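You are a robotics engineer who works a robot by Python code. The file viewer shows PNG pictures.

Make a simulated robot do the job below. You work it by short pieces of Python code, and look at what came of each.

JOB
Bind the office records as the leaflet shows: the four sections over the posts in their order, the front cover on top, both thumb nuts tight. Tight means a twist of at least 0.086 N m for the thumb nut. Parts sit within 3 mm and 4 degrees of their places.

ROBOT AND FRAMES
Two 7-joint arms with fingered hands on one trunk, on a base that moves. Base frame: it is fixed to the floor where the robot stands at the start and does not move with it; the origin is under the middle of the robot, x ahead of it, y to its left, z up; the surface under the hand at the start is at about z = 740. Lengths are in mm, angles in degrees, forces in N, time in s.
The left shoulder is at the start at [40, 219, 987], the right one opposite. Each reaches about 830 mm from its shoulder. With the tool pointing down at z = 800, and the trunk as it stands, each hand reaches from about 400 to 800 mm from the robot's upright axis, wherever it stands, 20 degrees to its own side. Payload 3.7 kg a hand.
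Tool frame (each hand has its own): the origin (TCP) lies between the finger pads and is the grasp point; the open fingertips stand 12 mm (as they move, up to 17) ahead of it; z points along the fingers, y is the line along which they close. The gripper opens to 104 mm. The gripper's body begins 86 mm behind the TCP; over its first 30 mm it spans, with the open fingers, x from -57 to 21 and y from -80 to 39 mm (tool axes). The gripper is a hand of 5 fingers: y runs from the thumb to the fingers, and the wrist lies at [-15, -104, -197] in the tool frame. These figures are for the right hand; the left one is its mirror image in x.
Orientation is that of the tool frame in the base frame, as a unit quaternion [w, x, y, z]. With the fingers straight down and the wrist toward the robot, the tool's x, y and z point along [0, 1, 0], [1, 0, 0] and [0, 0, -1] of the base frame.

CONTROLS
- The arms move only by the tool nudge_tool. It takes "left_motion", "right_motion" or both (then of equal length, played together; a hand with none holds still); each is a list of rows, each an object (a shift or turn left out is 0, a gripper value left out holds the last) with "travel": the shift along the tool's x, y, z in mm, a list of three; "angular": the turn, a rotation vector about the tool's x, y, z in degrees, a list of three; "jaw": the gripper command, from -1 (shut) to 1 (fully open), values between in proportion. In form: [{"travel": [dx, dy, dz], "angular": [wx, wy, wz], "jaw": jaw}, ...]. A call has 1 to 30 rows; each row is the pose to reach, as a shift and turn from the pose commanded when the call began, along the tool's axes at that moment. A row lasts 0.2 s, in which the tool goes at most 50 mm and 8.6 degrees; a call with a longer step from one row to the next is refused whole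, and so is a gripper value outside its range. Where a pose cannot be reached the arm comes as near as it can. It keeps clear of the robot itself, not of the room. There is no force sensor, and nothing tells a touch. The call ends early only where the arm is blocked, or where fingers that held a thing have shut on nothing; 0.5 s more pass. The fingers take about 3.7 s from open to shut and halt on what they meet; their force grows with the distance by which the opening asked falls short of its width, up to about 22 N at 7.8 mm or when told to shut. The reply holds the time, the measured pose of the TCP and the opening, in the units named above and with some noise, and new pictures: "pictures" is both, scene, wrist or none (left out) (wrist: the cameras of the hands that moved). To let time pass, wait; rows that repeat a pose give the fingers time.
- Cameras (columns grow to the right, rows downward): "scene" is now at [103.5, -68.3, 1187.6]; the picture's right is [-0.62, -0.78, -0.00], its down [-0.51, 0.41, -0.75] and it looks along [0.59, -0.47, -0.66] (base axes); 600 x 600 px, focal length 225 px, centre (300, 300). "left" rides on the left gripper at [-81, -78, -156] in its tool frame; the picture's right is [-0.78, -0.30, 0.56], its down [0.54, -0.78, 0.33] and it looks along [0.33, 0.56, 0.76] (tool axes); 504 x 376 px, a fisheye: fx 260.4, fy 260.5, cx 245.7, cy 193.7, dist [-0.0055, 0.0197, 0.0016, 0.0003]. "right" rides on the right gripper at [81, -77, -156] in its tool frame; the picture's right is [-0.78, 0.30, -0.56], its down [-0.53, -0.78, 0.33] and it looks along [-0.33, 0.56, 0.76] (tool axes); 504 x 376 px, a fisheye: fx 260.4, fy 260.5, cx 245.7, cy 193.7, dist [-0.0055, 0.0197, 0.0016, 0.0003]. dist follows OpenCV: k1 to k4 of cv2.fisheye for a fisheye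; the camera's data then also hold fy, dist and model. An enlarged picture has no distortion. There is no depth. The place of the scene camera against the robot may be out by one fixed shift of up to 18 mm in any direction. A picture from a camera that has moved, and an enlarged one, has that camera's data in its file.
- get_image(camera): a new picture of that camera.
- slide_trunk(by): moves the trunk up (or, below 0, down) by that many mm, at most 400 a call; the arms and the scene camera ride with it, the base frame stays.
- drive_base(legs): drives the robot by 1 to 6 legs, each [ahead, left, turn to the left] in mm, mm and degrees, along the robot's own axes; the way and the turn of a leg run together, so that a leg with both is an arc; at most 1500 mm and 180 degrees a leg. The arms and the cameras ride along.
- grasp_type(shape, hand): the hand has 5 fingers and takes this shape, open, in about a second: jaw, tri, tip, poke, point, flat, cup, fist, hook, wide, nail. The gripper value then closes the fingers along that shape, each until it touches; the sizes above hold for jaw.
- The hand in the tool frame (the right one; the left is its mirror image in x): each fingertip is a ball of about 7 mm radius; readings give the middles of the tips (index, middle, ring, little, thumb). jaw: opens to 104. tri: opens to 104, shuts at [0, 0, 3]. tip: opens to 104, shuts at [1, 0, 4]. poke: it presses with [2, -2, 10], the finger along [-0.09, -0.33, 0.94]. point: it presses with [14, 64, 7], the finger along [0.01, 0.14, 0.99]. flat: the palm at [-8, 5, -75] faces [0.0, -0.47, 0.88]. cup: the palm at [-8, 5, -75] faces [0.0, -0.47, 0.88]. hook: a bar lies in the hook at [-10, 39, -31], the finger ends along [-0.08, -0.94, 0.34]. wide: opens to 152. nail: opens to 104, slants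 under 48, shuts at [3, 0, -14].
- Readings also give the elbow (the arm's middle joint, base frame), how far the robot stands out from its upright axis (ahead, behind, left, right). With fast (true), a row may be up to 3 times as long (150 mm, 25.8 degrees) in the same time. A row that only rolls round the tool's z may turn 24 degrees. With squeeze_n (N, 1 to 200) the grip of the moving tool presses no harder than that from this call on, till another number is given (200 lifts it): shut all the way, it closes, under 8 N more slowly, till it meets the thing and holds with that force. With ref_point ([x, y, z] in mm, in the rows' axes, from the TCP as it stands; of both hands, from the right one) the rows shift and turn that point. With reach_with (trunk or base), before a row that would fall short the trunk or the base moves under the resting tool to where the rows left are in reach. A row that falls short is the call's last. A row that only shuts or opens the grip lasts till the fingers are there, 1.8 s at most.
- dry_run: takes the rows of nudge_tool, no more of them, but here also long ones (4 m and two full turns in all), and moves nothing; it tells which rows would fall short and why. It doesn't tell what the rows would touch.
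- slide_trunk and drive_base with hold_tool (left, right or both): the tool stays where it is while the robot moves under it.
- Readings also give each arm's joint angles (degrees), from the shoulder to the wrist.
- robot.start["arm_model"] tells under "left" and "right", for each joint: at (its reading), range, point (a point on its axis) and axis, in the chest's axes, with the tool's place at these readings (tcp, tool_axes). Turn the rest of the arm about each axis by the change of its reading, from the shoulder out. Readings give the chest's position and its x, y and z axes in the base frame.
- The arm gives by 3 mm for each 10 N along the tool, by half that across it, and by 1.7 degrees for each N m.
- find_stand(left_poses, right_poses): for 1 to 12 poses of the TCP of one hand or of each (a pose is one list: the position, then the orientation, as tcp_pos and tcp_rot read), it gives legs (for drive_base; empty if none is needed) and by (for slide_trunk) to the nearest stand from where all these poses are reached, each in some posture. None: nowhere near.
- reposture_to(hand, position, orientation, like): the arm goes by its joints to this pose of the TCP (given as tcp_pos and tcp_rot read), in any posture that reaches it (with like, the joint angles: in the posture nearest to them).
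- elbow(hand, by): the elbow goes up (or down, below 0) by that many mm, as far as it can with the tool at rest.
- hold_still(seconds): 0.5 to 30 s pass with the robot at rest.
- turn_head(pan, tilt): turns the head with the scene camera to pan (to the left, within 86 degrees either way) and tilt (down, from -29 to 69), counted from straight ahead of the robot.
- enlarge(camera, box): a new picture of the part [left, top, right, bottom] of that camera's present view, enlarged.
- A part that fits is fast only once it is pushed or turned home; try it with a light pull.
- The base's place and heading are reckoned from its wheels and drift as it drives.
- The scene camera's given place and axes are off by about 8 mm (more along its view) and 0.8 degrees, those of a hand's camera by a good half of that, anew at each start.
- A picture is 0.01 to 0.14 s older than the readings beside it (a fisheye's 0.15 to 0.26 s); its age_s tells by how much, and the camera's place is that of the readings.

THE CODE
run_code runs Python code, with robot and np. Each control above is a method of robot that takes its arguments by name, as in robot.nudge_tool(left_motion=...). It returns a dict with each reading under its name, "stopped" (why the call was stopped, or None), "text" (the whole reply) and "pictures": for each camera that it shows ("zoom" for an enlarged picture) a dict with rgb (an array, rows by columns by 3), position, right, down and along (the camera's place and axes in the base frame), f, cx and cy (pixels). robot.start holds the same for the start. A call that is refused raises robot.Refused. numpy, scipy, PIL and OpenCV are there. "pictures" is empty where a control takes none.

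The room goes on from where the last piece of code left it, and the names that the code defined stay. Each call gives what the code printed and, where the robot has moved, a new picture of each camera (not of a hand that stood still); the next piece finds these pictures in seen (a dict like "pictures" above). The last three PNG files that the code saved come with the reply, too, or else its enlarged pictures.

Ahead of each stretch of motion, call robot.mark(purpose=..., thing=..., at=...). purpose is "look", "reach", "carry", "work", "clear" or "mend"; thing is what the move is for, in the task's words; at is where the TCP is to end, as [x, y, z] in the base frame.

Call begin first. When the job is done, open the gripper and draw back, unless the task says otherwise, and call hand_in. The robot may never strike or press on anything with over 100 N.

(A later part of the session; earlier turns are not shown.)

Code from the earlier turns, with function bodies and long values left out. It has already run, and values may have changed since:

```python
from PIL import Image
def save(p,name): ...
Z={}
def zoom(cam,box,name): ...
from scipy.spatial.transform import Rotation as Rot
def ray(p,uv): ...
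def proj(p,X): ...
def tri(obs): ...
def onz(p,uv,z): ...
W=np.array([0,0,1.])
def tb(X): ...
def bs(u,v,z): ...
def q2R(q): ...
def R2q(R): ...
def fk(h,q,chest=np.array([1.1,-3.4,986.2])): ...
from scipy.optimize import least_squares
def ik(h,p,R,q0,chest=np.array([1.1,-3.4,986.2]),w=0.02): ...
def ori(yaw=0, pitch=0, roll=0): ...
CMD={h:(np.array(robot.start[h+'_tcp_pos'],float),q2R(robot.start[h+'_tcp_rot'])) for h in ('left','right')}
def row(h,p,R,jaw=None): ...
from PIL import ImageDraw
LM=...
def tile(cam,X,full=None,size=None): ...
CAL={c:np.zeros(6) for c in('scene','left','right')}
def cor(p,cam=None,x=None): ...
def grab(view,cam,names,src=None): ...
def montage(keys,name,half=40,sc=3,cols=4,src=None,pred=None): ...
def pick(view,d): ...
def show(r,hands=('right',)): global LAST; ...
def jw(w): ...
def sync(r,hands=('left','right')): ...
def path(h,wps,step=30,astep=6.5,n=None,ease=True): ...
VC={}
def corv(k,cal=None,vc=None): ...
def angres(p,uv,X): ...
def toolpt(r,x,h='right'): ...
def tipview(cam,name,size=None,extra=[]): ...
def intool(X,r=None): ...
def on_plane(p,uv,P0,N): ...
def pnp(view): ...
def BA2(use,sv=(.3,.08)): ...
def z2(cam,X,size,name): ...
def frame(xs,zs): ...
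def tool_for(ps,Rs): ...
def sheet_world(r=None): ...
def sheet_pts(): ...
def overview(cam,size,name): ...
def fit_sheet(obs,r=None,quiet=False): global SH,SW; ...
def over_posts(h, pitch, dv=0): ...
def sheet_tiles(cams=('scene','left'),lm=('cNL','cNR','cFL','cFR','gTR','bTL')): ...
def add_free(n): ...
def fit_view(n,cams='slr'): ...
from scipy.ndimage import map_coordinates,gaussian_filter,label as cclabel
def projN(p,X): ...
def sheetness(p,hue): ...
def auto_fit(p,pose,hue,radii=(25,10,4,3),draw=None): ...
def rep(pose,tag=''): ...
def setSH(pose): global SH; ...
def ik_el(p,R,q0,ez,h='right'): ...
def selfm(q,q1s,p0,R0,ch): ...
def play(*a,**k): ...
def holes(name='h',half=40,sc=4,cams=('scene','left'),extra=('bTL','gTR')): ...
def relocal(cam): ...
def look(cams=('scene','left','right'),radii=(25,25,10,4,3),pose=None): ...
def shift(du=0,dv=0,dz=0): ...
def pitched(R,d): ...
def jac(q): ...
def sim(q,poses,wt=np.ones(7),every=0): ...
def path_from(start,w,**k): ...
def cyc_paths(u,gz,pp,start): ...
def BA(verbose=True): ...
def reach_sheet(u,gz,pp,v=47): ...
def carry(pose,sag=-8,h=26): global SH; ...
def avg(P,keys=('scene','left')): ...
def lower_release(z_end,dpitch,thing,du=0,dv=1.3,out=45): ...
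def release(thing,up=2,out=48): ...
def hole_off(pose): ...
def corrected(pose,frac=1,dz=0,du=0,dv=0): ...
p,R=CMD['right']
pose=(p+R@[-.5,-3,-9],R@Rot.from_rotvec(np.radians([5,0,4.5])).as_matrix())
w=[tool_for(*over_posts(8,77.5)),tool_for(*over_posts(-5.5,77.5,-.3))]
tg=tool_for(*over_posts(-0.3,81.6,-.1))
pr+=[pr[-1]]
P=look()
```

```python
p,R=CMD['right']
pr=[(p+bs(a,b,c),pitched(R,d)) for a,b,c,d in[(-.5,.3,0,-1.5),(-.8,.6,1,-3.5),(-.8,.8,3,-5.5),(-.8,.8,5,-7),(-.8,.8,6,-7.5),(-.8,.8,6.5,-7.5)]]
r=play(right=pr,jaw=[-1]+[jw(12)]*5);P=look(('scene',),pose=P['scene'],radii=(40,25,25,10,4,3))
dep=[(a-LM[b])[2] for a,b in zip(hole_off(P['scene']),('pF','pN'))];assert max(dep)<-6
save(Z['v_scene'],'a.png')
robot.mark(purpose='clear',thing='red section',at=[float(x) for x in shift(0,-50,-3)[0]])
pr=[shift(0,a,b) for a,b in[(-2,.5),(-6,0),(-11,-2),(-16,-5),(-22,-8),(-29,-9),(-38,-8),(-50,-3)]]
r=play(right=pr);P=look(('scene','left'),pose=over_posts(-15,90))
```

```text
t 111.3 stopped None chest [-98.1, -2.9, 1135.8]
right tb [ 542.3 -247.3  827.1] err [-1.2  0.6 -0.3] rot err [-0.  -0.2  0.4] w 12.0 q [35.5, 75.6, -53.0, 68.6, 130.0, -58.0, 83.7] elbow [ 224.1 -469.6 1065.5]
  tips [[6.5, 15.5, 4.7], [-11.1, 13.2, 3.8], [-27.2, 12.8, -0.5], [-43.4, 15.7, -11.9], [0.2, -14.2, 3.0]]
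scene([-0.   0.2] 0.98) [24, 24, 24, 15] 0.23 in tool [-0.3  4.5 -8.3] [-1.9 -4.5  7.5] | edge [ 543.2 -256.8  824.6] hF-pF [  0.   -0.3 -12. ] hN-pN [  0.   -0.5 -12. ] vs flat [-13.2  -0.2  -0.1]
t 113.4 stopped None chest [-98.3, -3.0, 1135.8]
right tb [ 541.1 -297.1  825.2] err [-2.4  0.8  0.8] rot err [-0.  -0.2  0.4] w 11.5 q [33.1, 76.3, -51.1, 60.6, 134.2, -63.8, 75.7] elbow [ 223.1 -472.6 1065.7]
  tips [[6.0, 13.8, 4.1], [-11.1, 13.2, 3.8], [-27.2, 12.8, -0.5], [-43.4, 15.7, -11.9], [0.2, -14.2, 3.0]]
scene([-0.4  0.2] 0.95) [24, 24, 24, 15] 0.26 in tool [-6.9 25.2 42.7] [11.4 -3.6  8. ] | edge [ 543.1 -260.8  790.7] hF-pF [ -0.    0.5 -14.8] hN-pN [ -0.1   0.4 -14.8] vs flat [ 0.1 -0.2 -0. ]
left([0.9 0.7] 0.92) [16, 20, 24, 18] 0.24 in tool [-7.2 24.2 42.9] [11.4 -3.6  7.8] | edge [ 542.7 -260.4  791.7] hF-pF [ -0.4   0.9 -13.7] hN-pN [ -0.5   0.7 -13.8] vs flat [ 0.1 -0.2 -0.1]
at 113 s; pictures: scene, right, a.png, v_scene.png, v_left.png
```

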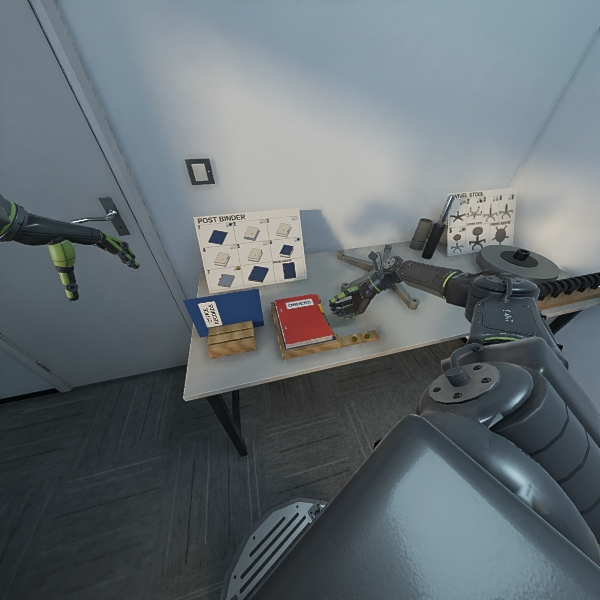

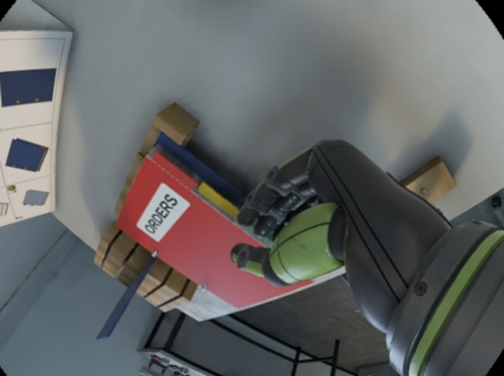

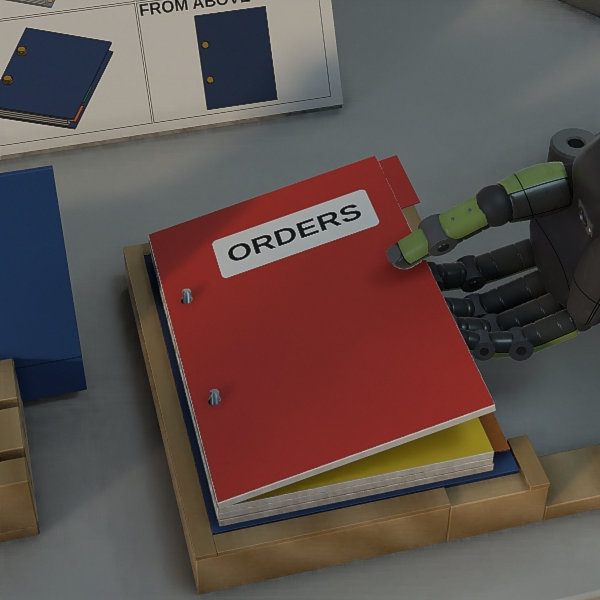

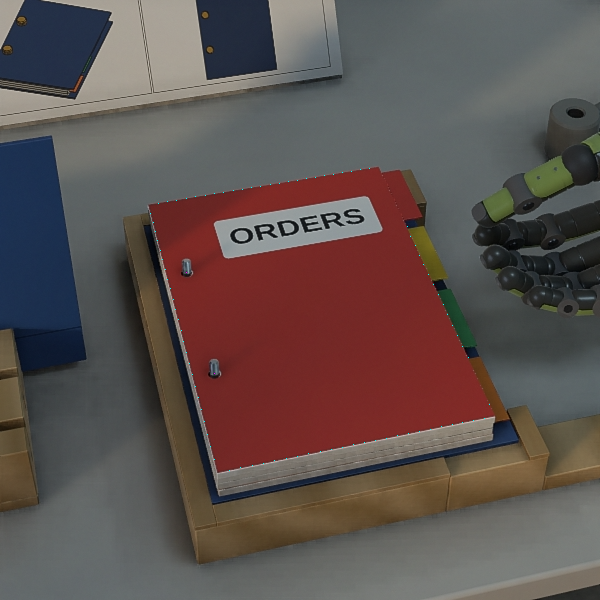

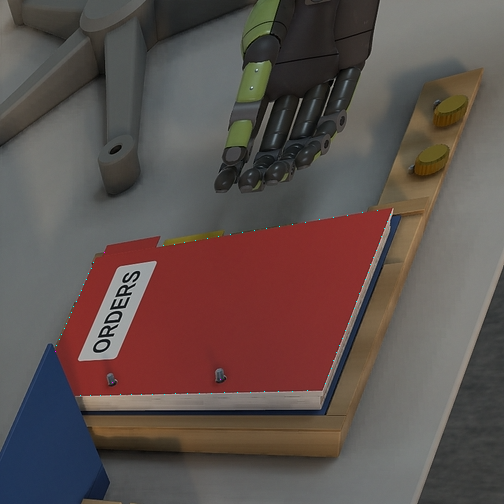

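```python
HUE=218;DIM=(107.8,165.6,149.8);TH=2.7
P=look(('scene','left'),pose=(bs(571.1,47.3,912.3),ori()),radii=(10,4,3))
robot.mark(purpose='reach',thing='front cover',at=[float(x) for x in bs(573,47,897)])
pr=reach_sheet(574.3,896,-8);print(len(pr))
t=robot.dry_run(right_motion=[row('right',*x) for x in pr[-30:]])['text'];print(t[:200]);assert t.startswith('every')
assert abs(tb(P['scene'][0])[0]-571.5)<4
r=play(right=pr,jaw=jw(17))
for c,s in(('left',80),('right',110)):tipview(c,'t_'+c,s)
```

```text
scene([-0.4  0.2] 0.95) [24, 7, 24, 24] 0.31 in tool [  24.3 -152.6  322.9] [-53.2 -67.3 -70.2] | edge [570.9  47.5 914.2] hF-pF [-10.8 212.6 -36.4] hN-pN [ 68.9 132.7 -36.2] vs flat [-69.  -69.6 -68.6]
left([0.9 0.7] 0.91) [15, 3, 22, 23] 0.26 in tool [  22.9 -158.5  323.2] [-52.6 -67.  -71.1] | edge [568.8  49.1 919.7] hF-pF [-12.7 215.9 -30.5] hN-pN [ 67.9 136.  -31.1] vs flat [-68.4 -69.4 -69.5]
27
every row is in reach
right fingertips at the last pose, as now bent (base frame): [[552.0, -203.0, 894.0], [545.0, -218.0, 894.0], [538.0, -232.0, 898.0], [532.0, -247.0, 910.0], [526.0, -197.0, 891.
t 119.7 stopped None chest [-96.4, -2.2, 1135.8]
right tb [571.8  47.9 896.7] err [-2.5  0.9  0.7] rot err [ 0.3 -0.  -0. ] w 16.1 q [76.7, 32.7, -80.0, 84.7, 34.8, -81.3, 79.0] elbow [ 347.1 -247.3 1072.3]
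  tips [[6.4, 16.1, 3.7], [-11.0, 16.7, 4.7], [-27.4, 16.1, 0.4], [-41.3, 18.1, -11.7], [-0.9, -15.4, 2.3]]
at 120 s; pictures: scene, right, v_left.png, t_left.png, t_right.png
```

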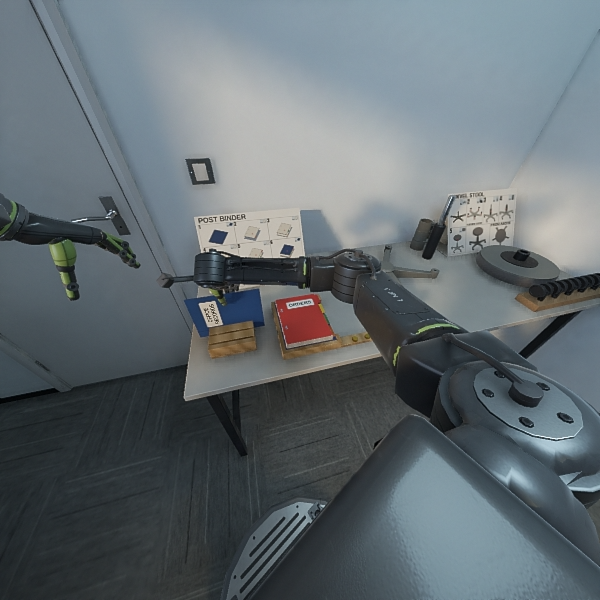

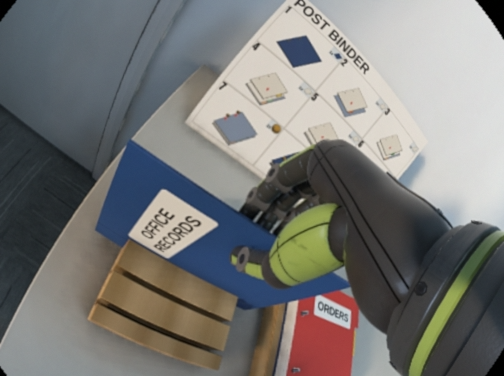

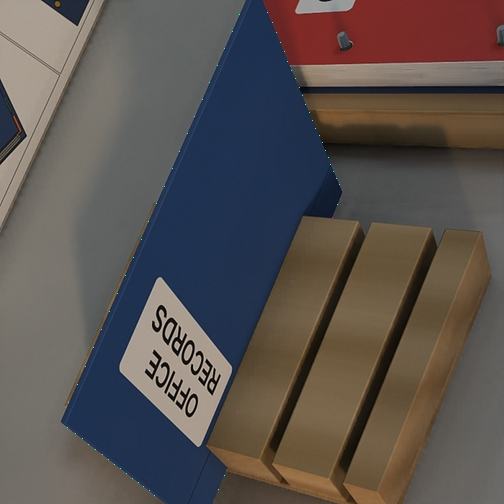

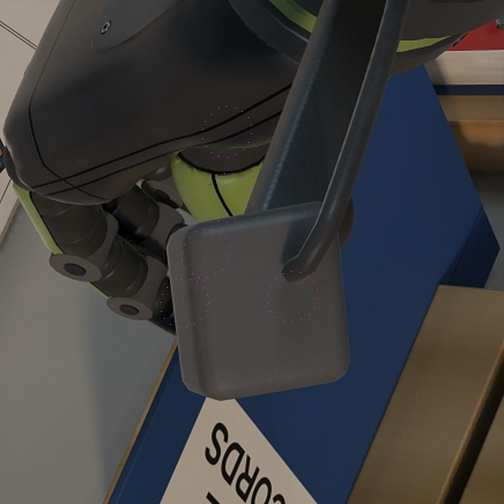

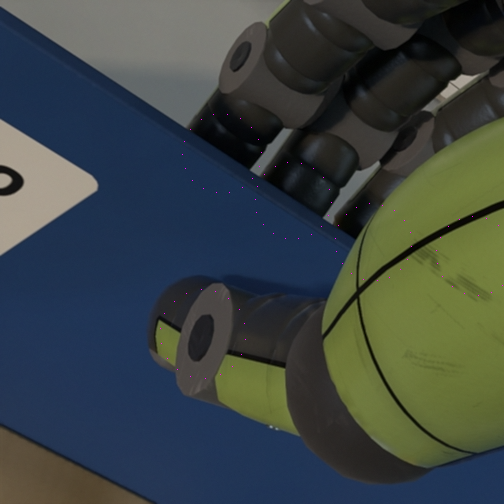

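```python
g=shift(.8,0,-.5)
r=play(right=[g,g],jaw=[-1,-1])
robot.mark(purpose='carry',thing='front cover',at=[float(x) for x in bs(543,-258,820)])
r=play(right=path('right',[shift(0,0,56)],step=14))
pose0=(bs(571.1,47.3,912.3+56),ori(0,-4));setSH(pose0)
P=look(('right','left'),radii=(40,25,25,10,4,3))
```

```text
t 121.6 stopped None chest [-96.4, -2.0, 1135.8]
right tb [572.8  47.8 894.9] err [-2.3  0.8 -0.6] rot err [ 0.5  0.1 -0.5] w 0.1 q [76.7, 32.8, -80.0, 84.4, 35.0, -80.8, 78.4] elbow [ 347.1 -247.3 1072.3]
  tips [[3.7, 5.3, 3.5], [-9.9, 4.9, 4.7], [-27.7, 6.4, -0.3], [-42.7, 6.7, -12.2], [-0.4, -6.5, 2.5]]
t 123.1 stopped None chest [-96.3, -2.2, 1135.4]
right tb [574.4  46.6 952.4] err [-0.7 -0.4  0.9] rot err [ 0.3  0.  -0.2] w 0.1 q [82.3, 33.0, -78.2, 85.5, 39.4, -85.6, 75.6] elbow [ 355.6 -250.  1100.6]
  tips [[8.8, 6.5, 4.4], [-9.9, 4.0, 2.5], [-27.8, 3.3, 0.2], [-41.8, 6.3, -13.0], [2.2, -6.4, 2.4]]
right [24, 24, 19, 18] 0.35 in tool [  2.2   1.5 -19.3] [3.2 1.  6.5] | edge [573.9  49.2 970.8] hF-pF [ 10.9 217.2  22.2] hN-pN [ 82.  137.8  19.9] vs flat [-74.6 -61.1 -68.6]
left([ 1.8 -0.4] 0.87) [10, 18, 21, 14] 0.23 in tool [  4.   -3.3 -24.7] [1.5 2.5 4.5] | edge [568.4  51.  975.5] hF-pF [  8.3 222.7  28.5] hN-pN [ 82.5 143.   24.4] vs flat [-73.9 -60.9 -72. ]
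at 123 s; pictures: scene, right, v_right.png, v_left.png
```

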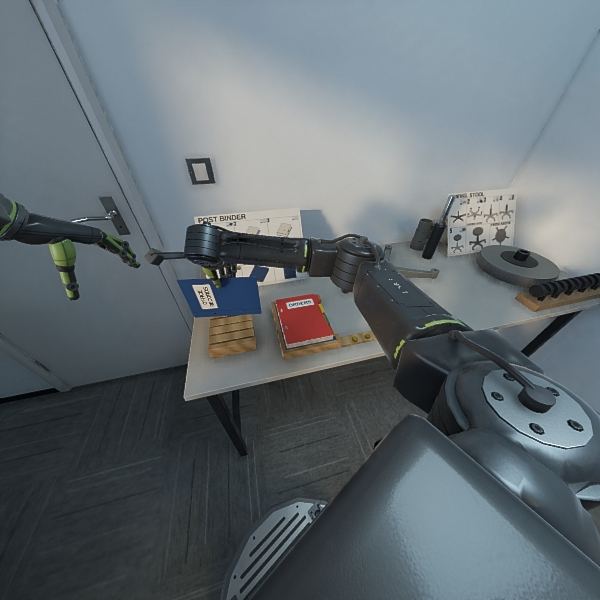

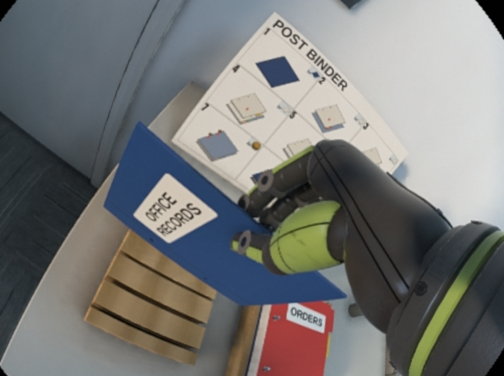

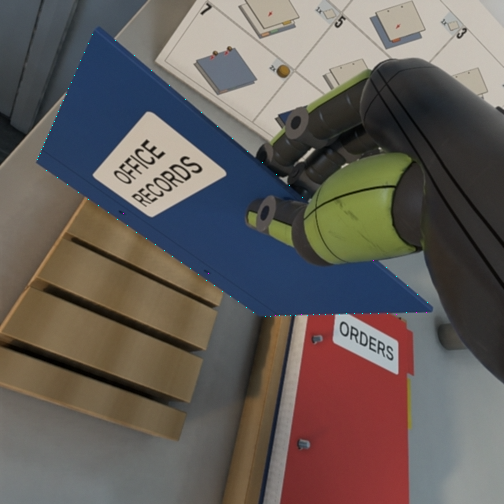

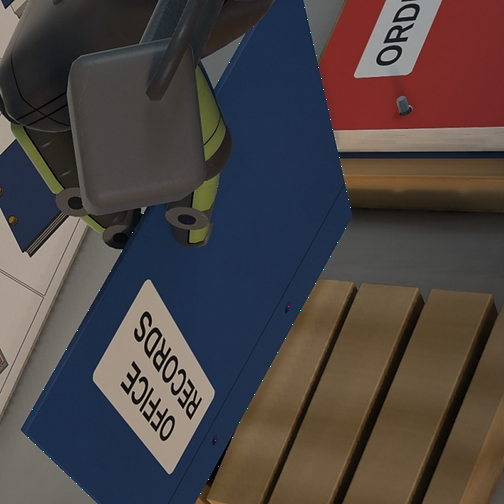

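```python
SIL=True
def auto_fit(p,pose,hue,radii=(25,10,4,3),draw=None):
    a,b,h=DIM;ps,Rs=pose;rgb=p['rgb'].astype(float)
    t=np.linspace(.04,.96,24)[:,None];C=np.array([[a,0,0],[a,0,b],[-a,0,b],[-a,0,0]],float)
    E=np.concatenate([C[i]+t*(C[(i+1)%4]-C[i]) for i in range(4)]);Tn=np.concatenate([np.repeat([(C[(i+1)%4]-C[i])],len(t),0) for i in range(4)])
    m,hsv=sheetness(p,hue);m=m.astype(float)
    for rad in radii:
        cc=Rs.T@(p['position']-ps)
        if SIL:E[:,1]=np.repeat([TH-.3 if v else .3 for v in(cc[0]>a,cc[2]>b,cc[0]<-a,cc[2]<0)],24)
        uv=projN(p,ps+E@Rs.T);tg=projN(p,ps+(E+Tn*.01)@Rs.T)-uv;n=np.c_[tg[:,1],-tg[:,0]];n/=np.linalg.norm(n,axis=1)[:,None]
        cen=projN(p,ps+Rs@[0,0,b/2]);n*=np.sign(((uv-cen)*n).sum(1))[:,None]
        s=np.arange(-rad-5,rad+5.01,.25);keep=[];Q=[]
        for i in range(len(E)):
            xy=uv[i]+s[:,None]*n[i]-.5
            if xy.min()<0 or xy.max()>rgb.shape[0]-1:continue
            col=np.array([map_coordinates(rgb[...,c],xy[:,::-1].T,order=1) for c in range(3)]).T;mm=map_coordinates(m,xy[:,::-1].T,order=1)
            best=None
            for j in range(20,len(s)-20):
                if mm[j-20:j-7].min()<.5 or mm[j+8:j+16].mean()>.6:continue
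                ref=col[j-14:j-8].mean(0);rc=ref-ref.mean();sc=(col[j-4:j+5]-col[j-4:j+5].mean(1)[:,None])@rc/(rc@rc)
                g=sc[0]-sc[-1]
                if g>.2 and(best is None or g-.004*abs(s[j])>best[0]):best=(g-.004*abs(s[j]),s[j])
            if best:keep.append(i);Q.append(uv[i]+best[1]*n[i])
        keep=np.array(keep);Q=np.array(Q)
        def po(x):return ps+x[:3],Rs@Rot.from_rotvec(np.radians(x[3:])).as_matrix()
        def f(x):
            pp,R=po(x);return np.r_[((projN(p,pp+E[keep]@R.T)-Q)*n[keep]).sum(1),x*.02]
        so=least_squares(f,np.zeros(6),loss='cauchy' if rad<15 else 'soft_l1',f_scale=max(.4,rad/8));ps,Rs=po(so.x)
    res=so.fun[:-6];inl=np.abs(res)<1
    if draw:
        im=Image.fromarray(p['rgb']);d=ImageDraw.Draw(im)
        for q,k in zip(Q,inl):d.point([q[0],q[1]],fill=(0,255,255) if k else(255,0,255))
        for k in('hF','hN'):c=projN(p,ps+Rs@sheet_pts()[k])[0];d.point([c[0],c[1]],fill=(255,0,255))
        im.save(draw+'.png')
    return (ps,Rs),[int((inl&(keep//24==i)).sum()) for i in range(4)],float(np.sqrt((res[inl]**2).mean()))
DIM=(107.9,165.8,149.9);TH=2.5
P=look(('right','left'),radii=(10,4,3),pose=P['right'])
o=np.array([1.5,-2,-18.]);w=[]
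for sag,tg in[(0,(bs(572,-60,990),ori(-22,16))),(-6,(bs(558,-205,948),ori(-62,54))),(-9,over_posts(30,80))]:
    SH=(o,Rot.from_rotvec(np.radians([sag,1,4])).as_matrix());w.append(tool_for(*tg))
pr=path('right',w,step=26,astep=6);pr+=[pr[-1]];print(len(pr))
qs=sim(LAST['right_joint angles'],pr,every=6)
t=robot.dry_run(right_motion=[row('right',*x) for x in pr[-29:]+[tool_for(*over_posts(-6,79))]])['text'];print(t[:100]);assert t.startswith('every') and qs[4]<156
r=play(right=pr);P=look(radii=(40,25,25,10,4,3))
```

```text
right [24, 24, 23, 18] 0.25 in tool [  2.    0.5 -17.6] [2.8 1.1 6.5] | edge [573.1  49.  969. ] hF-pF [ 11.  217.3  20.5] hN-pN [ 82.2 137.9  18.1] vs flat [-74.8 -60.9 -69. ]
left([ 1.8 -0.4] 0.87) [11, 19, 21, 15] 0.20 in tool [  2.9  -2.5 -20.2] [1.2 2.1 4.8] | edge [569.8  49.9 971.2] hF-pF [ 10.6 220.7  23.9] hN-pN [ 84.3 141.   20.2] vs flat [-74.5 -60.8 -71.9]
26
5 [569.  -56.8 972.1] [ 84.6  40.2 -70.1  74.9  60.2 -98.4  71.1] el [ 351.4 -287.5 1121.7] 0.0
11 [ 558.  -139.5  960.1] [  78.7   50.5  -60.5   64.8   78.8 -102.    76.6] el [ 332.8 -344.5 1106.5] 0.0
17 [ 548.2 -203.6  930.2] [ 66.8  59.6 -52.3  55.7  97.7 -99.5  82.5] el [ 303.2 -393.6 1081.6] 0.0
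23 [ 541.4 -252.   862.4] [ 36.1  68.7 -41.3  54.8 129.3 -78.5  78.4] el [ 243.8 -449.6 1044.5] 0.0
25 [ 541.1 -254.8  856.8] [ 33.5  68.7 -40.4  54.6 132.  -76.9  77.4] el [ 239.8 -451.8 1041.4] 0.0
every row is in reach
right fingertips at the last pose, as now bent (base frame): [[389.0, -461.0, 
t 129.6 stopped None chest [-98.0, -3.2, 1137.4]
right tb [ 540.8 -254.8  856.5] err [-0.3 -0.1 -0.3] rot err [-0.1 -0.   0.2] w 0.1 q [33.1, 69.3, -40.2, 55.8, 132.0, -76.4, 78.0] elbow [ 240.4 -454.6 1040.7]
  tips [[6.7, 4.9, 4.5], [-12.3, 3.9, 3.0], [-26.9, 1.5, -2.2], [-41.8, 6.3, -13.0], [-1.3, -6.7, 3.8]]
scene([0.1 0.9] 0.97) [24, 3, 23, 20] 0.20 in tool [-17.  -24.2  -8.5] [-9.8 -1.2  9.2] | edge [ 522.7 -263.2  879.9] hF-pF [-27.2  10.   44.9] hN-pN [-26.9   7.8  52.5] vs flat [-10.9  -2.1   5.2]
left([1.1 0.3] 0.95) [24, 24, 24, 22] 0.24 in tool [  0.8  -6.4 -15.8] [-9.2 -0.4  4.7] | edge [ 541.8 -270.5  863.5] hF-pF [-4.8  3.  33.2] hN-pN [-4.8  1.2 34.3] vs flat [-10.2  -1.4   0.7]
right [24, 21, 22, 18] 0.27 in tool [  0.4  -5.3 -20.6] [-8.5 -0.5  4.8] | edge [ 541.6 -275.3  862.5] hF-pF [-5.4 -1.4 33.6] hN-pN [-5.4 -3.4 35.1] vs flat [-9.6 -1.5  0.8]
at 130 s; pictures: scene, right, v_scene.png, v_left.png, v_right.png
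```

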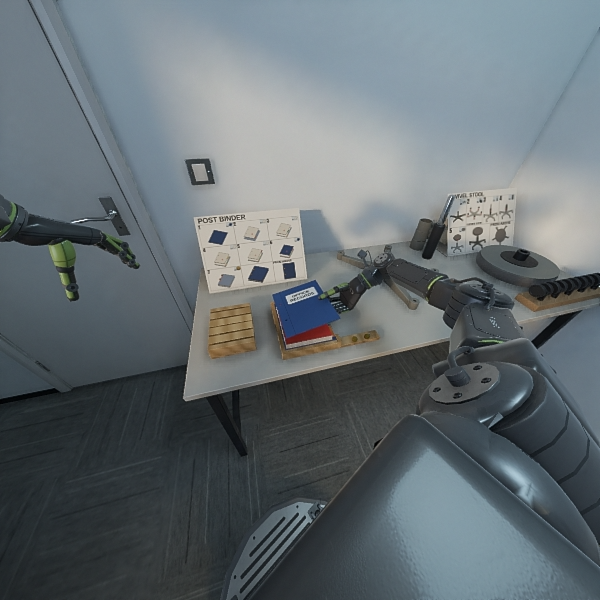

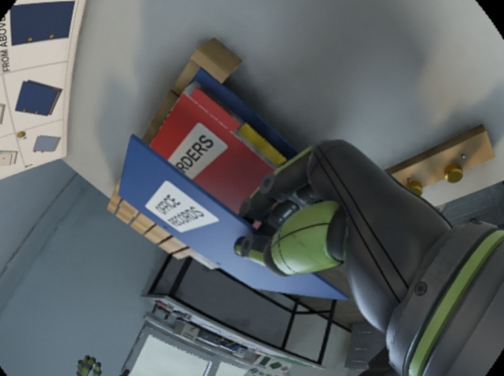

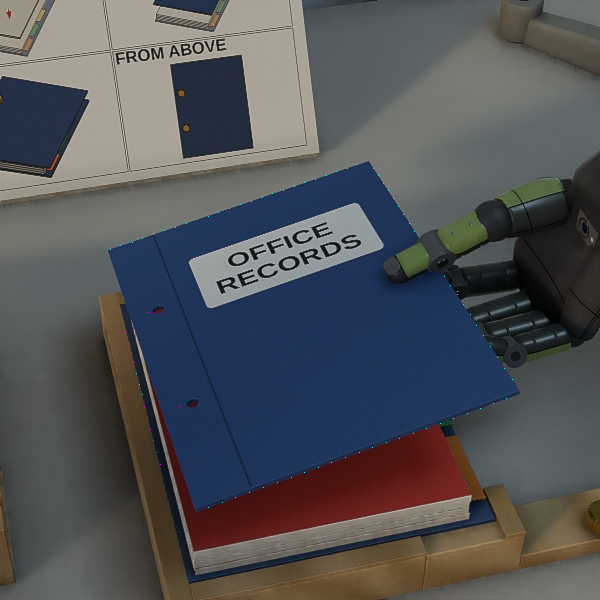

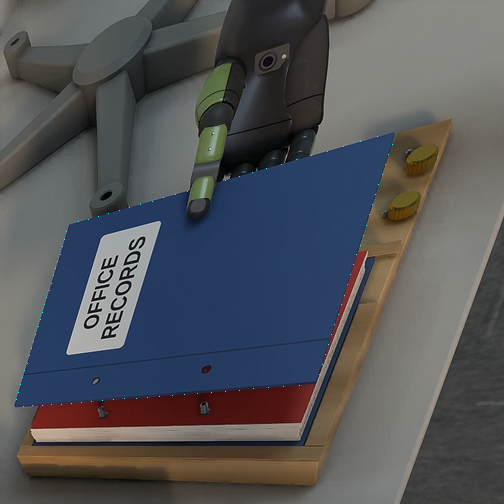

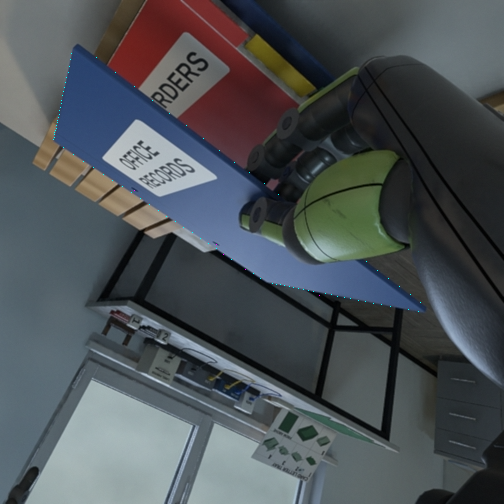

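```python
def pnp_sheet(p,d,pose):
    sp=sheet_pts();ps,Rs=pose
    def po(x):return ps+x[:3],Rs@Rot.from_rotvec(np.radians(x[3:])).as_matrix()
    s=least_squares(lambda x:np.concatenate([projN(p,po(x)[0]+po(x)[1]@sp[k])[0]-d[k] for k in d]),np.zeros(6));print(np.round(s.fun,1));return po(s.x)
a=pnp_sheet(Z['v_scene'],dict(TL=(370,161),TR=(519,391),BL=(108,251),BR=(196,507),hF=(158,310),hN=(192.5,403.5)),P['left']);rep(a,'scene picks')
b,n,e=auto_fit(Z['v_scene'],a,HUE,(3,3,3));rep(b,'scene edges %s %.2f'%(n,e))
for nm,pose,d in(('v_scene',b,[(158,310),(192.5,403.5)]),('v_left',P['left'],[(97,381),(206.5,370)])):
    print([pose[1].T@(on_plane(nm,uv,pose[0],pose[1][:,1])-pose[0]) for uv in d])
```

```text
[-0.9  0.8  0.3 -0.6  0.3 -0.7 -0.8  1.   0.7 -0.2  0.4 -0.3]
scene picks in tool [  1.6  -3.1 -17.5] [-9.1 -1.8  7.6] | edge [ 542.9 -272.2  860.3] hF-pF [-8.2  1.9 28. ] hN-pN [-7.9 -1.4 33.5] vs flat [-10.2  -2.8   3.6]
scene edges [24, 22, 24, 20] 0.23 in tool [  0.6  -4.6 -17. ] [-9.2 -1.8  7.4] | edge [ 541.7 -271.7  861.7] hF-pF [-9.4  2.4 29.2] hN-pN [-9.2 -1.1 34.4] vs flat [-10.4  -2.8   3.4]
[array([ 39.9,  -0. , 150. ]), array([-39.7,   0. , 149.9])]
[array([ 38.7,  -0. , 149.7]), array([-40.4,  -0. , 149.8])]
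at 130 s; pictures: none, as the robot has not moved
```

```python
SH=(np.array([0.8,-5,-17.]),Rot.from_rotvec(np.radians([-9.2,-1.4,5.6])).as_matrix())
w=[tool_for(*over_posts(8,78.5)),tool_for(*over_posts(-5.5,78.5,-.2))];print(tb(w[1][0]))
pr=path('right',w,step=6,astep=2);pr+=[pr[-1]]
r=play(right=pr)
def lookb(pose=None):
    P=look(('left','right'),pose=pose);P.update(look(('scene',),pose=P['left'],radii=(5,4,3,3)));holes(half=36,extra=('cNL',));return P
P=lookb()
```

```text
[ 542.8 -255.3  821.8]
t 131.3 stopped None chest [-98.0, -3.2, 1137.4]
right tb [ 541.2 -255.4  823.7] err [-1.6 -0.1  1.9] rot err [ 0.1 -0.1  0.5] w 0.1 q [29.7, 67.2, -39.8, 54.4, 131.9, -71.7, 74.7] elbow [ 234.5 -451.  1027.4]
  tips [[7.4, 6.0, 3.1], [-12.3, 3.9, 3.0], [-26.1, 2.0, -2.1], [-41.8, 6.3, -13.0], [-1.3, -6.7, 3.8]]
left([1.5 0.1] 0.91) [24, 24, 5, 22] 0.33 in tool [ -3.5 -12.6 -10.5] [-6.9 -2.3  6.7] | edge [ 537.9 -265.3  834.4] hF-pF [-7.9  8.4  6.3] hN-pN [-7.9  7.1  8. ] vs flat [-9.3 -1.1  1.1]
right [24, 23, 24, 17] 0.30 in tool [  0.6  -3.3 -18.7] [-8.1 -1.7  7.7] | edge [ 542.8 -273.9  825.9] hF-pF [-1.4 -1.3 -5.9] hN-pN [-1.4 -1.5 -2.9] vs flat [-10.4  -0.3   2.1]
scene([0.2 0.9] 0.96) [24, 22, 24, 20] 0.21 in tool [ -7.3 -14.4 -13.7] [-8.2 -1.4  8. ] | edge [ 533.9 -268.4  836. ] hF-pF [-9.6  4.   4. ] hN-pN [-9.6  4.3  7.4] vs flat [-10.4  -0.    2.4]
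at 131 s; pictures: scene, right, v_right.png, v_scene.png, h.png
```

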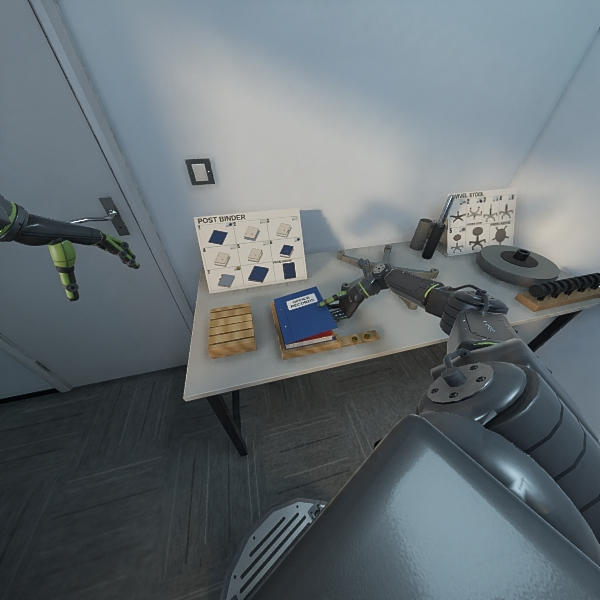

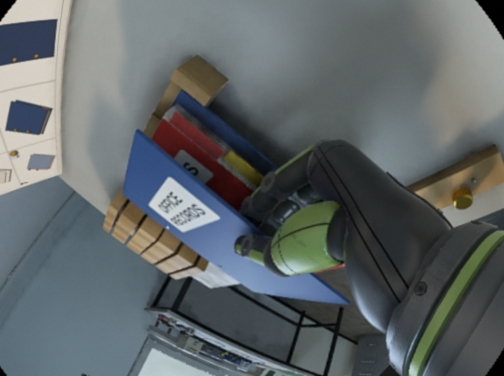

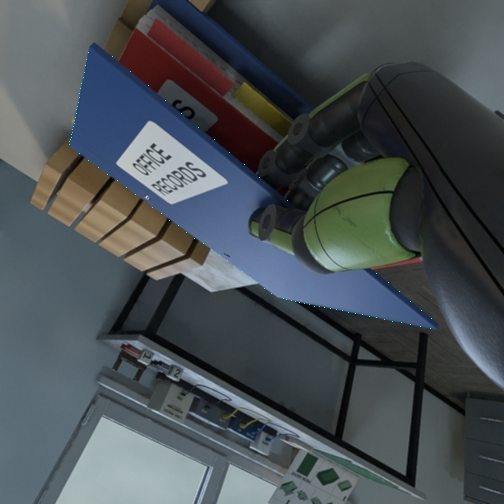

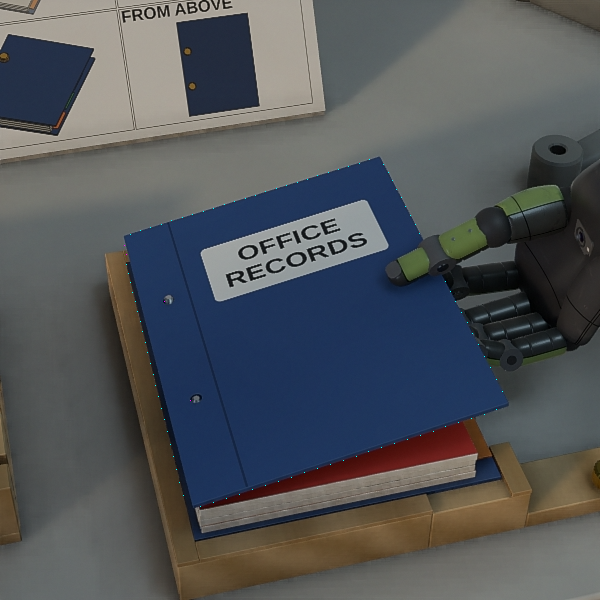

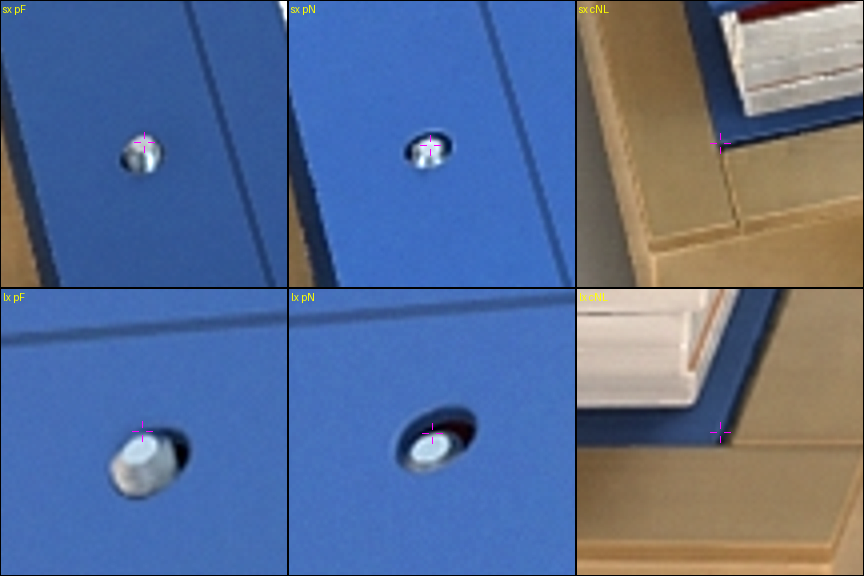

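```python
p,R=CMD['right']
pr=[(p+bs(a,b,c),pitched(R,d)) for a,b,c,d in[(.3,.3,-1,-1.5),(.5,.6,-.5,-3.5),(.5,.8,1,-5.5),(.5,.8,3,-7),(.5,.8,4,-8),(.5,.8,4.5,-8)]]
r=play(right=pr,jaw=[-1]+[jw(12)]*5);P=look(('right',),pose=P['right'],radii=(40,25,25,10,4,3));holes(half=36,extra=('cNL',))
```

```text
t 133.1 stopped None chest [-98.9, -2.3, 1137.1]
right tb [ 541.7 -255.6  826.9] err [-1.6 -1.1  0.6] rot err [ 0.2 -0.4  0.1] w 12.4 q [31.8, 70.9, -42.4, 61.7, 124.8, -68.2, 82.3] elbow [ 231.1 -459.1 1046. ]
  tips [[6.1, 13.2, 4.1], [-10.0, 14.2, 5.0], [-27.6, 13.4, 0.3], [-42.9, 16.6, -12.3], [-1.2, -13.3, 2.8]]
right [24, 22, 24, 14] 0.24 in tool [ -0.3   5.  -19.6] [-0.2 -1.   5.6] | edge [ 543.2 -274.7  824.9] hF-pF [ 0.3 -2.2 -5.5] hN-pN [ 0.3 -2.2 -5.5] vs flat [-10.5  -0.1  -0. ]
at 133 s; pictures: scene, right, v_right.png, h.png
```

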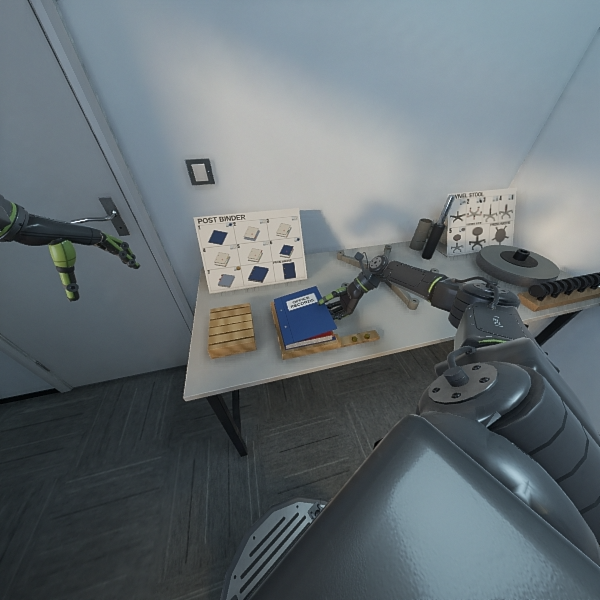

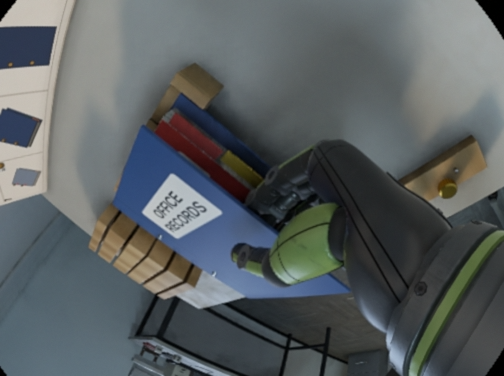

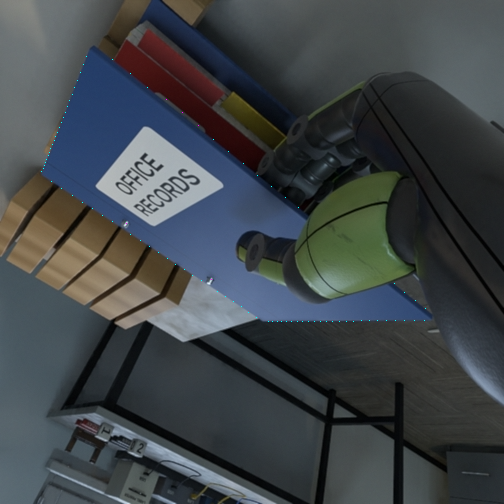

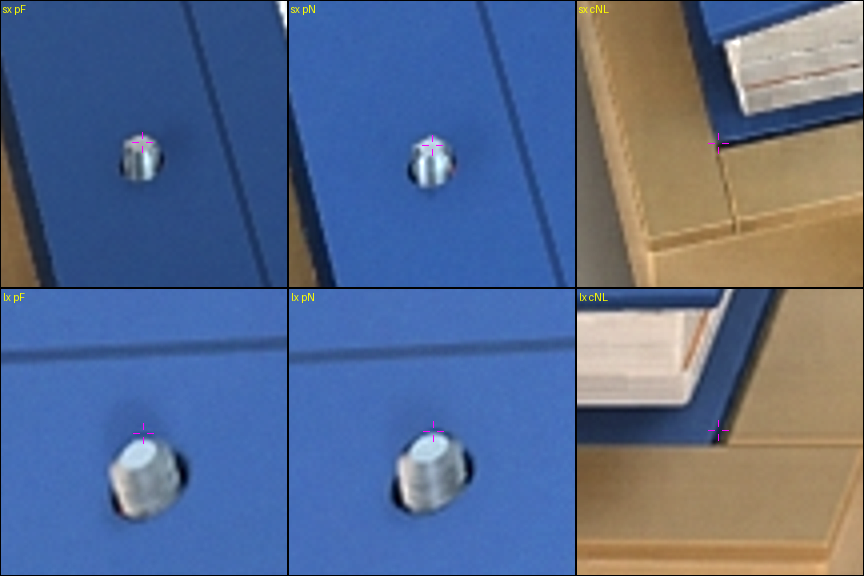

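```python
robot.mark(purpose='clear',thing='front cover',at=[float(x) for x in shift(0,-56,-8)[0]])
pr=[shift(0,a,b) for a,b in[(-2,-.5),(-6,-2.5),(-11,-6),(-16,-10),(-21,-14),(-27,-17),(-34,-18),(-44,-15),(-56,-8)]]
r=play(right=pr)
z2('scene',bs(540,-220,785),110,'a')
z2('scene',bs(432,-360,758),40,'sn');z2('left',bs(432,-360,758),36,'ln')
for c,n in(('scene','sn'),('left','ln')):
    cp,sh,q=relocal(c);print(sh,q);Z[n].update(cp)
```

```text
t 135.4 stopped None chest [-98.5, -2.6, 1137.1]
right tb [ 541.3 -311.3  818.6] err [-2.  -0.8  0.3] rot err [ 0.1 -0.5  0.2] w 11.0 q [31.6, 70.0, -40.6, 49.7, 126.2, -75.6, 73.0] elbow [ 233.4 -454.9 1042.7]
  tips [[6.1, 13.2, 4.1], [-10.6, 13.0, 4.8], [-27.6, 13.4, 0.3], [-42.9, 16.6, -12.3], [-1.2, -13.3, 2.8]]
[-0.2  1. ] 0.9573726654052734
[1.5 0.1] 0.907767117023468
at 135 s; pictures: scene, right, a.png, sn.png, ln.png
```

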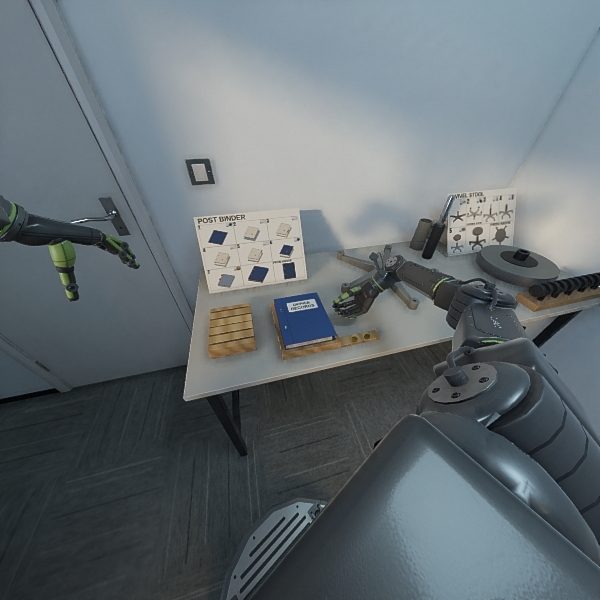

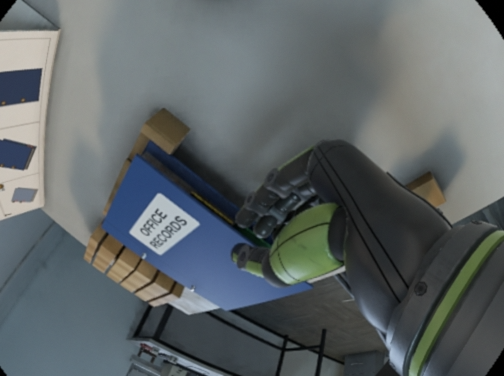

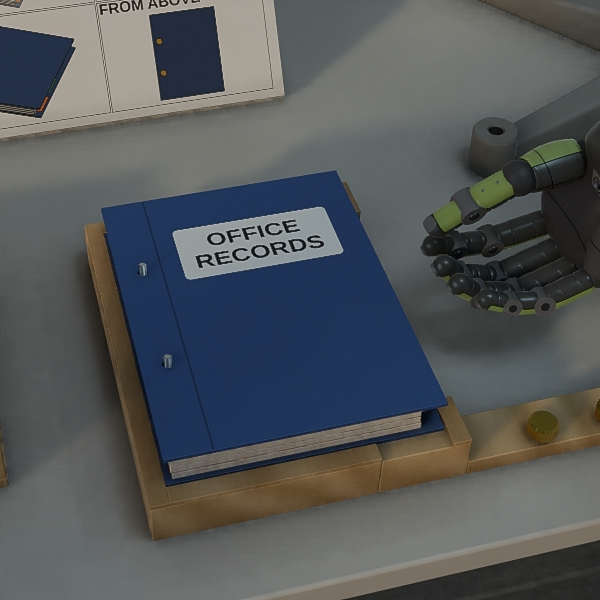

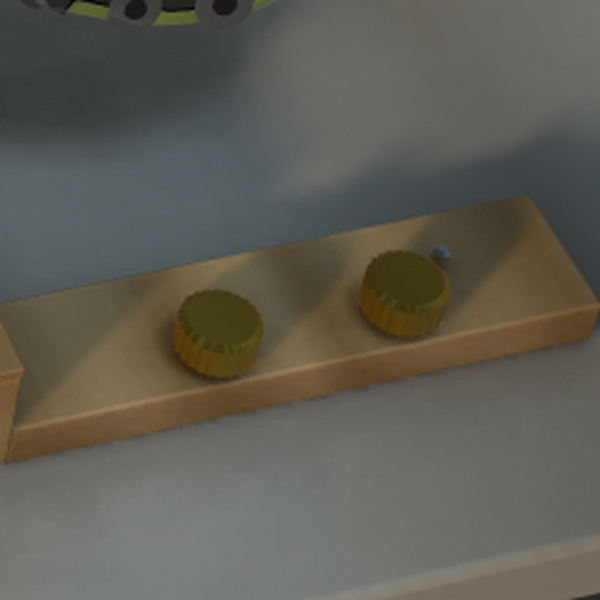

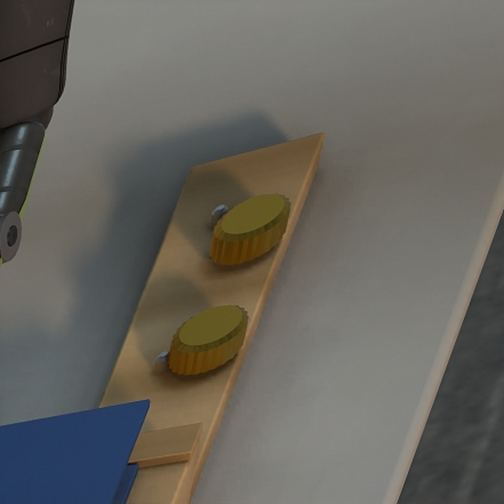

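```python
Z['rn0']=cor(Z['r_nuts'],'right',CAL['right']+VC['r0']);Z['sn0']=cor(Z['s_nuts'],'scene',CAL['scene']+VC['s0'])
N={}
for n,o in dict(nut1=[('sn',(220,317)),('ln',(212,325)),('rn0',(245,235)),('sn0',(246,294))],nut2=[('sn',(406,277)),('ln',(255,214)),('rn0',(313,324)),('sn0',(377,266))],peg1=[('ln',(166,354)),('rn0',(267,205))],peg2=[('sn',(441,250)),('ln',(221,209)),('rn0',(356,322))],c1=[('sn',(599,303)),('ln',(325,133)),('rn0',(356,424))],c2=[('sn',(529,196)),('ln',(192,167)),('rn0',(421,343))]).items():
    X,e=tri(o);N[n]=X;print(n,tb(X),e)
def width(p,a,b,X):
    p=Z[p];d1=ray(p,a)[1];d2=ray(p,b)[1];return np.linalg.norm(X-p['position'])*np.linalg.norm(d1-d2)
print(width('sn',(174,335),(264,330),N['nut1']),width('sn',(360,295),(451,290),N['nut2']))
def draw_cyl(name,items,out):
    p=Z[name];im=Image.fromarray(np.clip(p['rgb']*1.6,0,255).astype(np.uint8));d=ImageDraw.Draw(im)
    for c,rad in items:
        th=np.linspace(0,6.283,60);q=projN(p,c+rad*np.c_[np.cos(th),np.sin(th),0*th])
        for x in q:d.point([x[0],x[1]],fill=(255,0,255))
    im.save(out+'.png')
it=[(N[k]-h*W,rad) for k in('nut1','nut2') for h,rad in((0,9.3),(11,11))]
draw_cyl('sn',it,'a');draw_cyl('ln',it,'b')
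ch=np.array(LAST['chest position'])
for yaw in(90,60,30,0):
    pr=path('right',[(bs(500,-345,865),ori(-45+yaw/3,45)),(N['nut1']+40*W,ori(yaw)),(N['nut1'],ori(yaw))]);q=sim(LAST['right_joint angles'],pr);print('pick',yaw,q)
for post in('pF','pN'):
    pr=path('right',[(bs(500,-345,865),ori(-20,45)),(N['nut1']+40*W,ori(60)),(N['nut1'],ori(60)),(N['nut1']+70*W,ori(60)),(LM[post]+10*W,ori(100))]);q=sim(LAST['right_joint angles'],pr)
    print(post,q);sim(q,[(LM[post]+10*W,ori(y)) for y in range(95,-121,-5)],every=4)
```

```text
nut1 [ 432.  -337.7  761.7] [0.2 0.5 0.3 0.9]
nut2 [ 431.9 -381.6  762.2] [0.3 0.3 0.2 0.6]
peg1 [ 443.  -337.1  755.7] [0.6 0.6]
peg2 [ 443.1 -397.4  754.6] [0.3 0.3 0.4]
c1 [ 423.7 -427.   749.8] [0.1 0.4 0.4]
c2 [ 456.7 -427.2  749.4] [0.6 0.5 0.6]
19.039004375299918 19.193790971566877
pick 90 [ 39.8  86.6 -71.3  79.8 137.6 -55.4 -97.9]
pick 60 [ 46.4  94.4 -84.7  93.6 138.5 -28.6 -73.5]
pick 30 [ 38.7  98.  -81.2 106.4  63.6 -11.8  25. ]
pick 0 [ 36.9  96.  -78.7 115.4  23.3 -36.7  89.3]
pF [ 68.7  42.3 -68.3  38.7 112.3 -78.  -87. ]
3 [ 582.7 -125.5  810.8] [ 64.7  51.8 -69.3  57.8 109.1 -60.9 -61.2] el [ 317.5 -355.9 1055.1] 0.0
7 [ 582.7 -125.5  810.8] [ 64.6  57.9 -74.2  71.5  97.5 -46.7 -30.5] el [ 304.4 -385.  1064.5] 0.0
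11 [ 582.7 -125.5  810.8] [ 66.9  60.6 -80.   81.4  75.  -41.5   9. ] el [ 299.7 -396.3 1074. ] 0.0
15 [ 582.7 -125.5  810.8] [ 66.7  59.7 -80.4  87.3  53.3 -49.5  44.7] el [ 301.7 -392.3 1071.7] 0.0
19 [ 582.7 -125.5  810.8] [ 66.2  56.  -79.4  89.   42.2 -63.6  69.4] el [ 310.  -375.  1063.8] 0.0
23 [ 582.7 -125.5  810.8] [ 66.4  50.3 -78.4  86.4  38.3 -78.3  87.4] el [ 321.5 -347.2 1055.3] 0.0
27 [ 582.7 -125.5  810.8] [ 67.   43.6 -77.   79.6  38.1 -91.2 101.9] el [ 332.1 -312.5 1047.7] 0.0
31 [ 582.7 -125.5  810.8] [  67.7   36.4  -74.8   68.9   39.5 -101.2  114.3] el [ 339.5 -273.8 1042.3] 0.0
35 [ 582.7 -125.5  810.8] [  69.    28.8  -71.8   54.3   41.2 -108.1  125.1] el [ 343.2 -231.5 1041.4] 0.0
39 [ 582.7 -125.5  810.8] [  71.9   19.6  -68.8   33.3   42.5 -110.4  133.6] el [ 342.9 -179.5 1050.5] 0.0
43 [ 582.7 -125.5  810.8] [  75.5   10.2  -53.9    9.5   32.1 -108.6  140.5] el [ 336.3 -128.4 1071.1] 11.0
pN [ 60.6  58.8 -68.6  74.1 112.1 -66.5 -71.2]
3 [ 502.8 -125.5  810.7] [ 59.   64.8 -70.7  85.3 104.5 -51.5 -46.8] el [ 280.9 -418.9 1066.2] 0.0
7 [ 502.8 -125.5  810.7] [ 59.8  68.7 -74.9  95.1  86.  -41.5 -12.6] el [ 270.4 -434.5 1076.5] 0.0
11 [ 502.8 -125.5  810.7] [ 59.2  69.5 -75.8 102.8  60.2 -43.6  27. ] el [ 267.5 -437.7 1076.8] 0.0
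15 [ 502.8 -125.5  810.7] [ 57.2  67.  -73.9 107.5  42.9 -56.4  57.4] el [ 272.7 -428.8 1066.6] 0.0
19 [ 502.8 -125.5  810.7] [ 56.6  61.9 -72.5 108.7  35.2 -73.   78.6] el [ 284.9 -408.  1052.3] 0.0
23 [ 502.8 -125.5  810.7] [ 56.9  55.4 -71.3 106.1  33.1 -89.1  95.2] el [ 299.2 -378.5 1037.2] 0.0
27 [ 502.8 -125.5  810.7] [  57.3   48.4  -69.4  100.1   34.  -102.9  109.6] el [ 311.2 -344.8 1023.5] 0.0
31 [ 502.8 -125.5  810.7] [  57.6   41.8  -66.2   91.5   36.2 -113.8  122.9] el [ 319.  -311.1 1012.1] 0.0
35 [ 502.8 -125.5  810.7] [  70.9   39.   -83.6   81.1   55.8 -113.1  144.7] el [ 341.4 -285.3 1056.1] 0.0
39 [ 502.8 -125.5  810.7] [  76.5   34.9  -91.2   69.7   70.4 -112.8  159.7] el [ 350.  -260.2 1075.1] 0.0
43 [ 502.8 -125.5  810.7] [  61.8   27.7  -56.6   58.    49.7 -127.9  164.3] el [ 332.  -232.8 1011.7] 2.0
at 135 s; pictures: a.png, b.png
```

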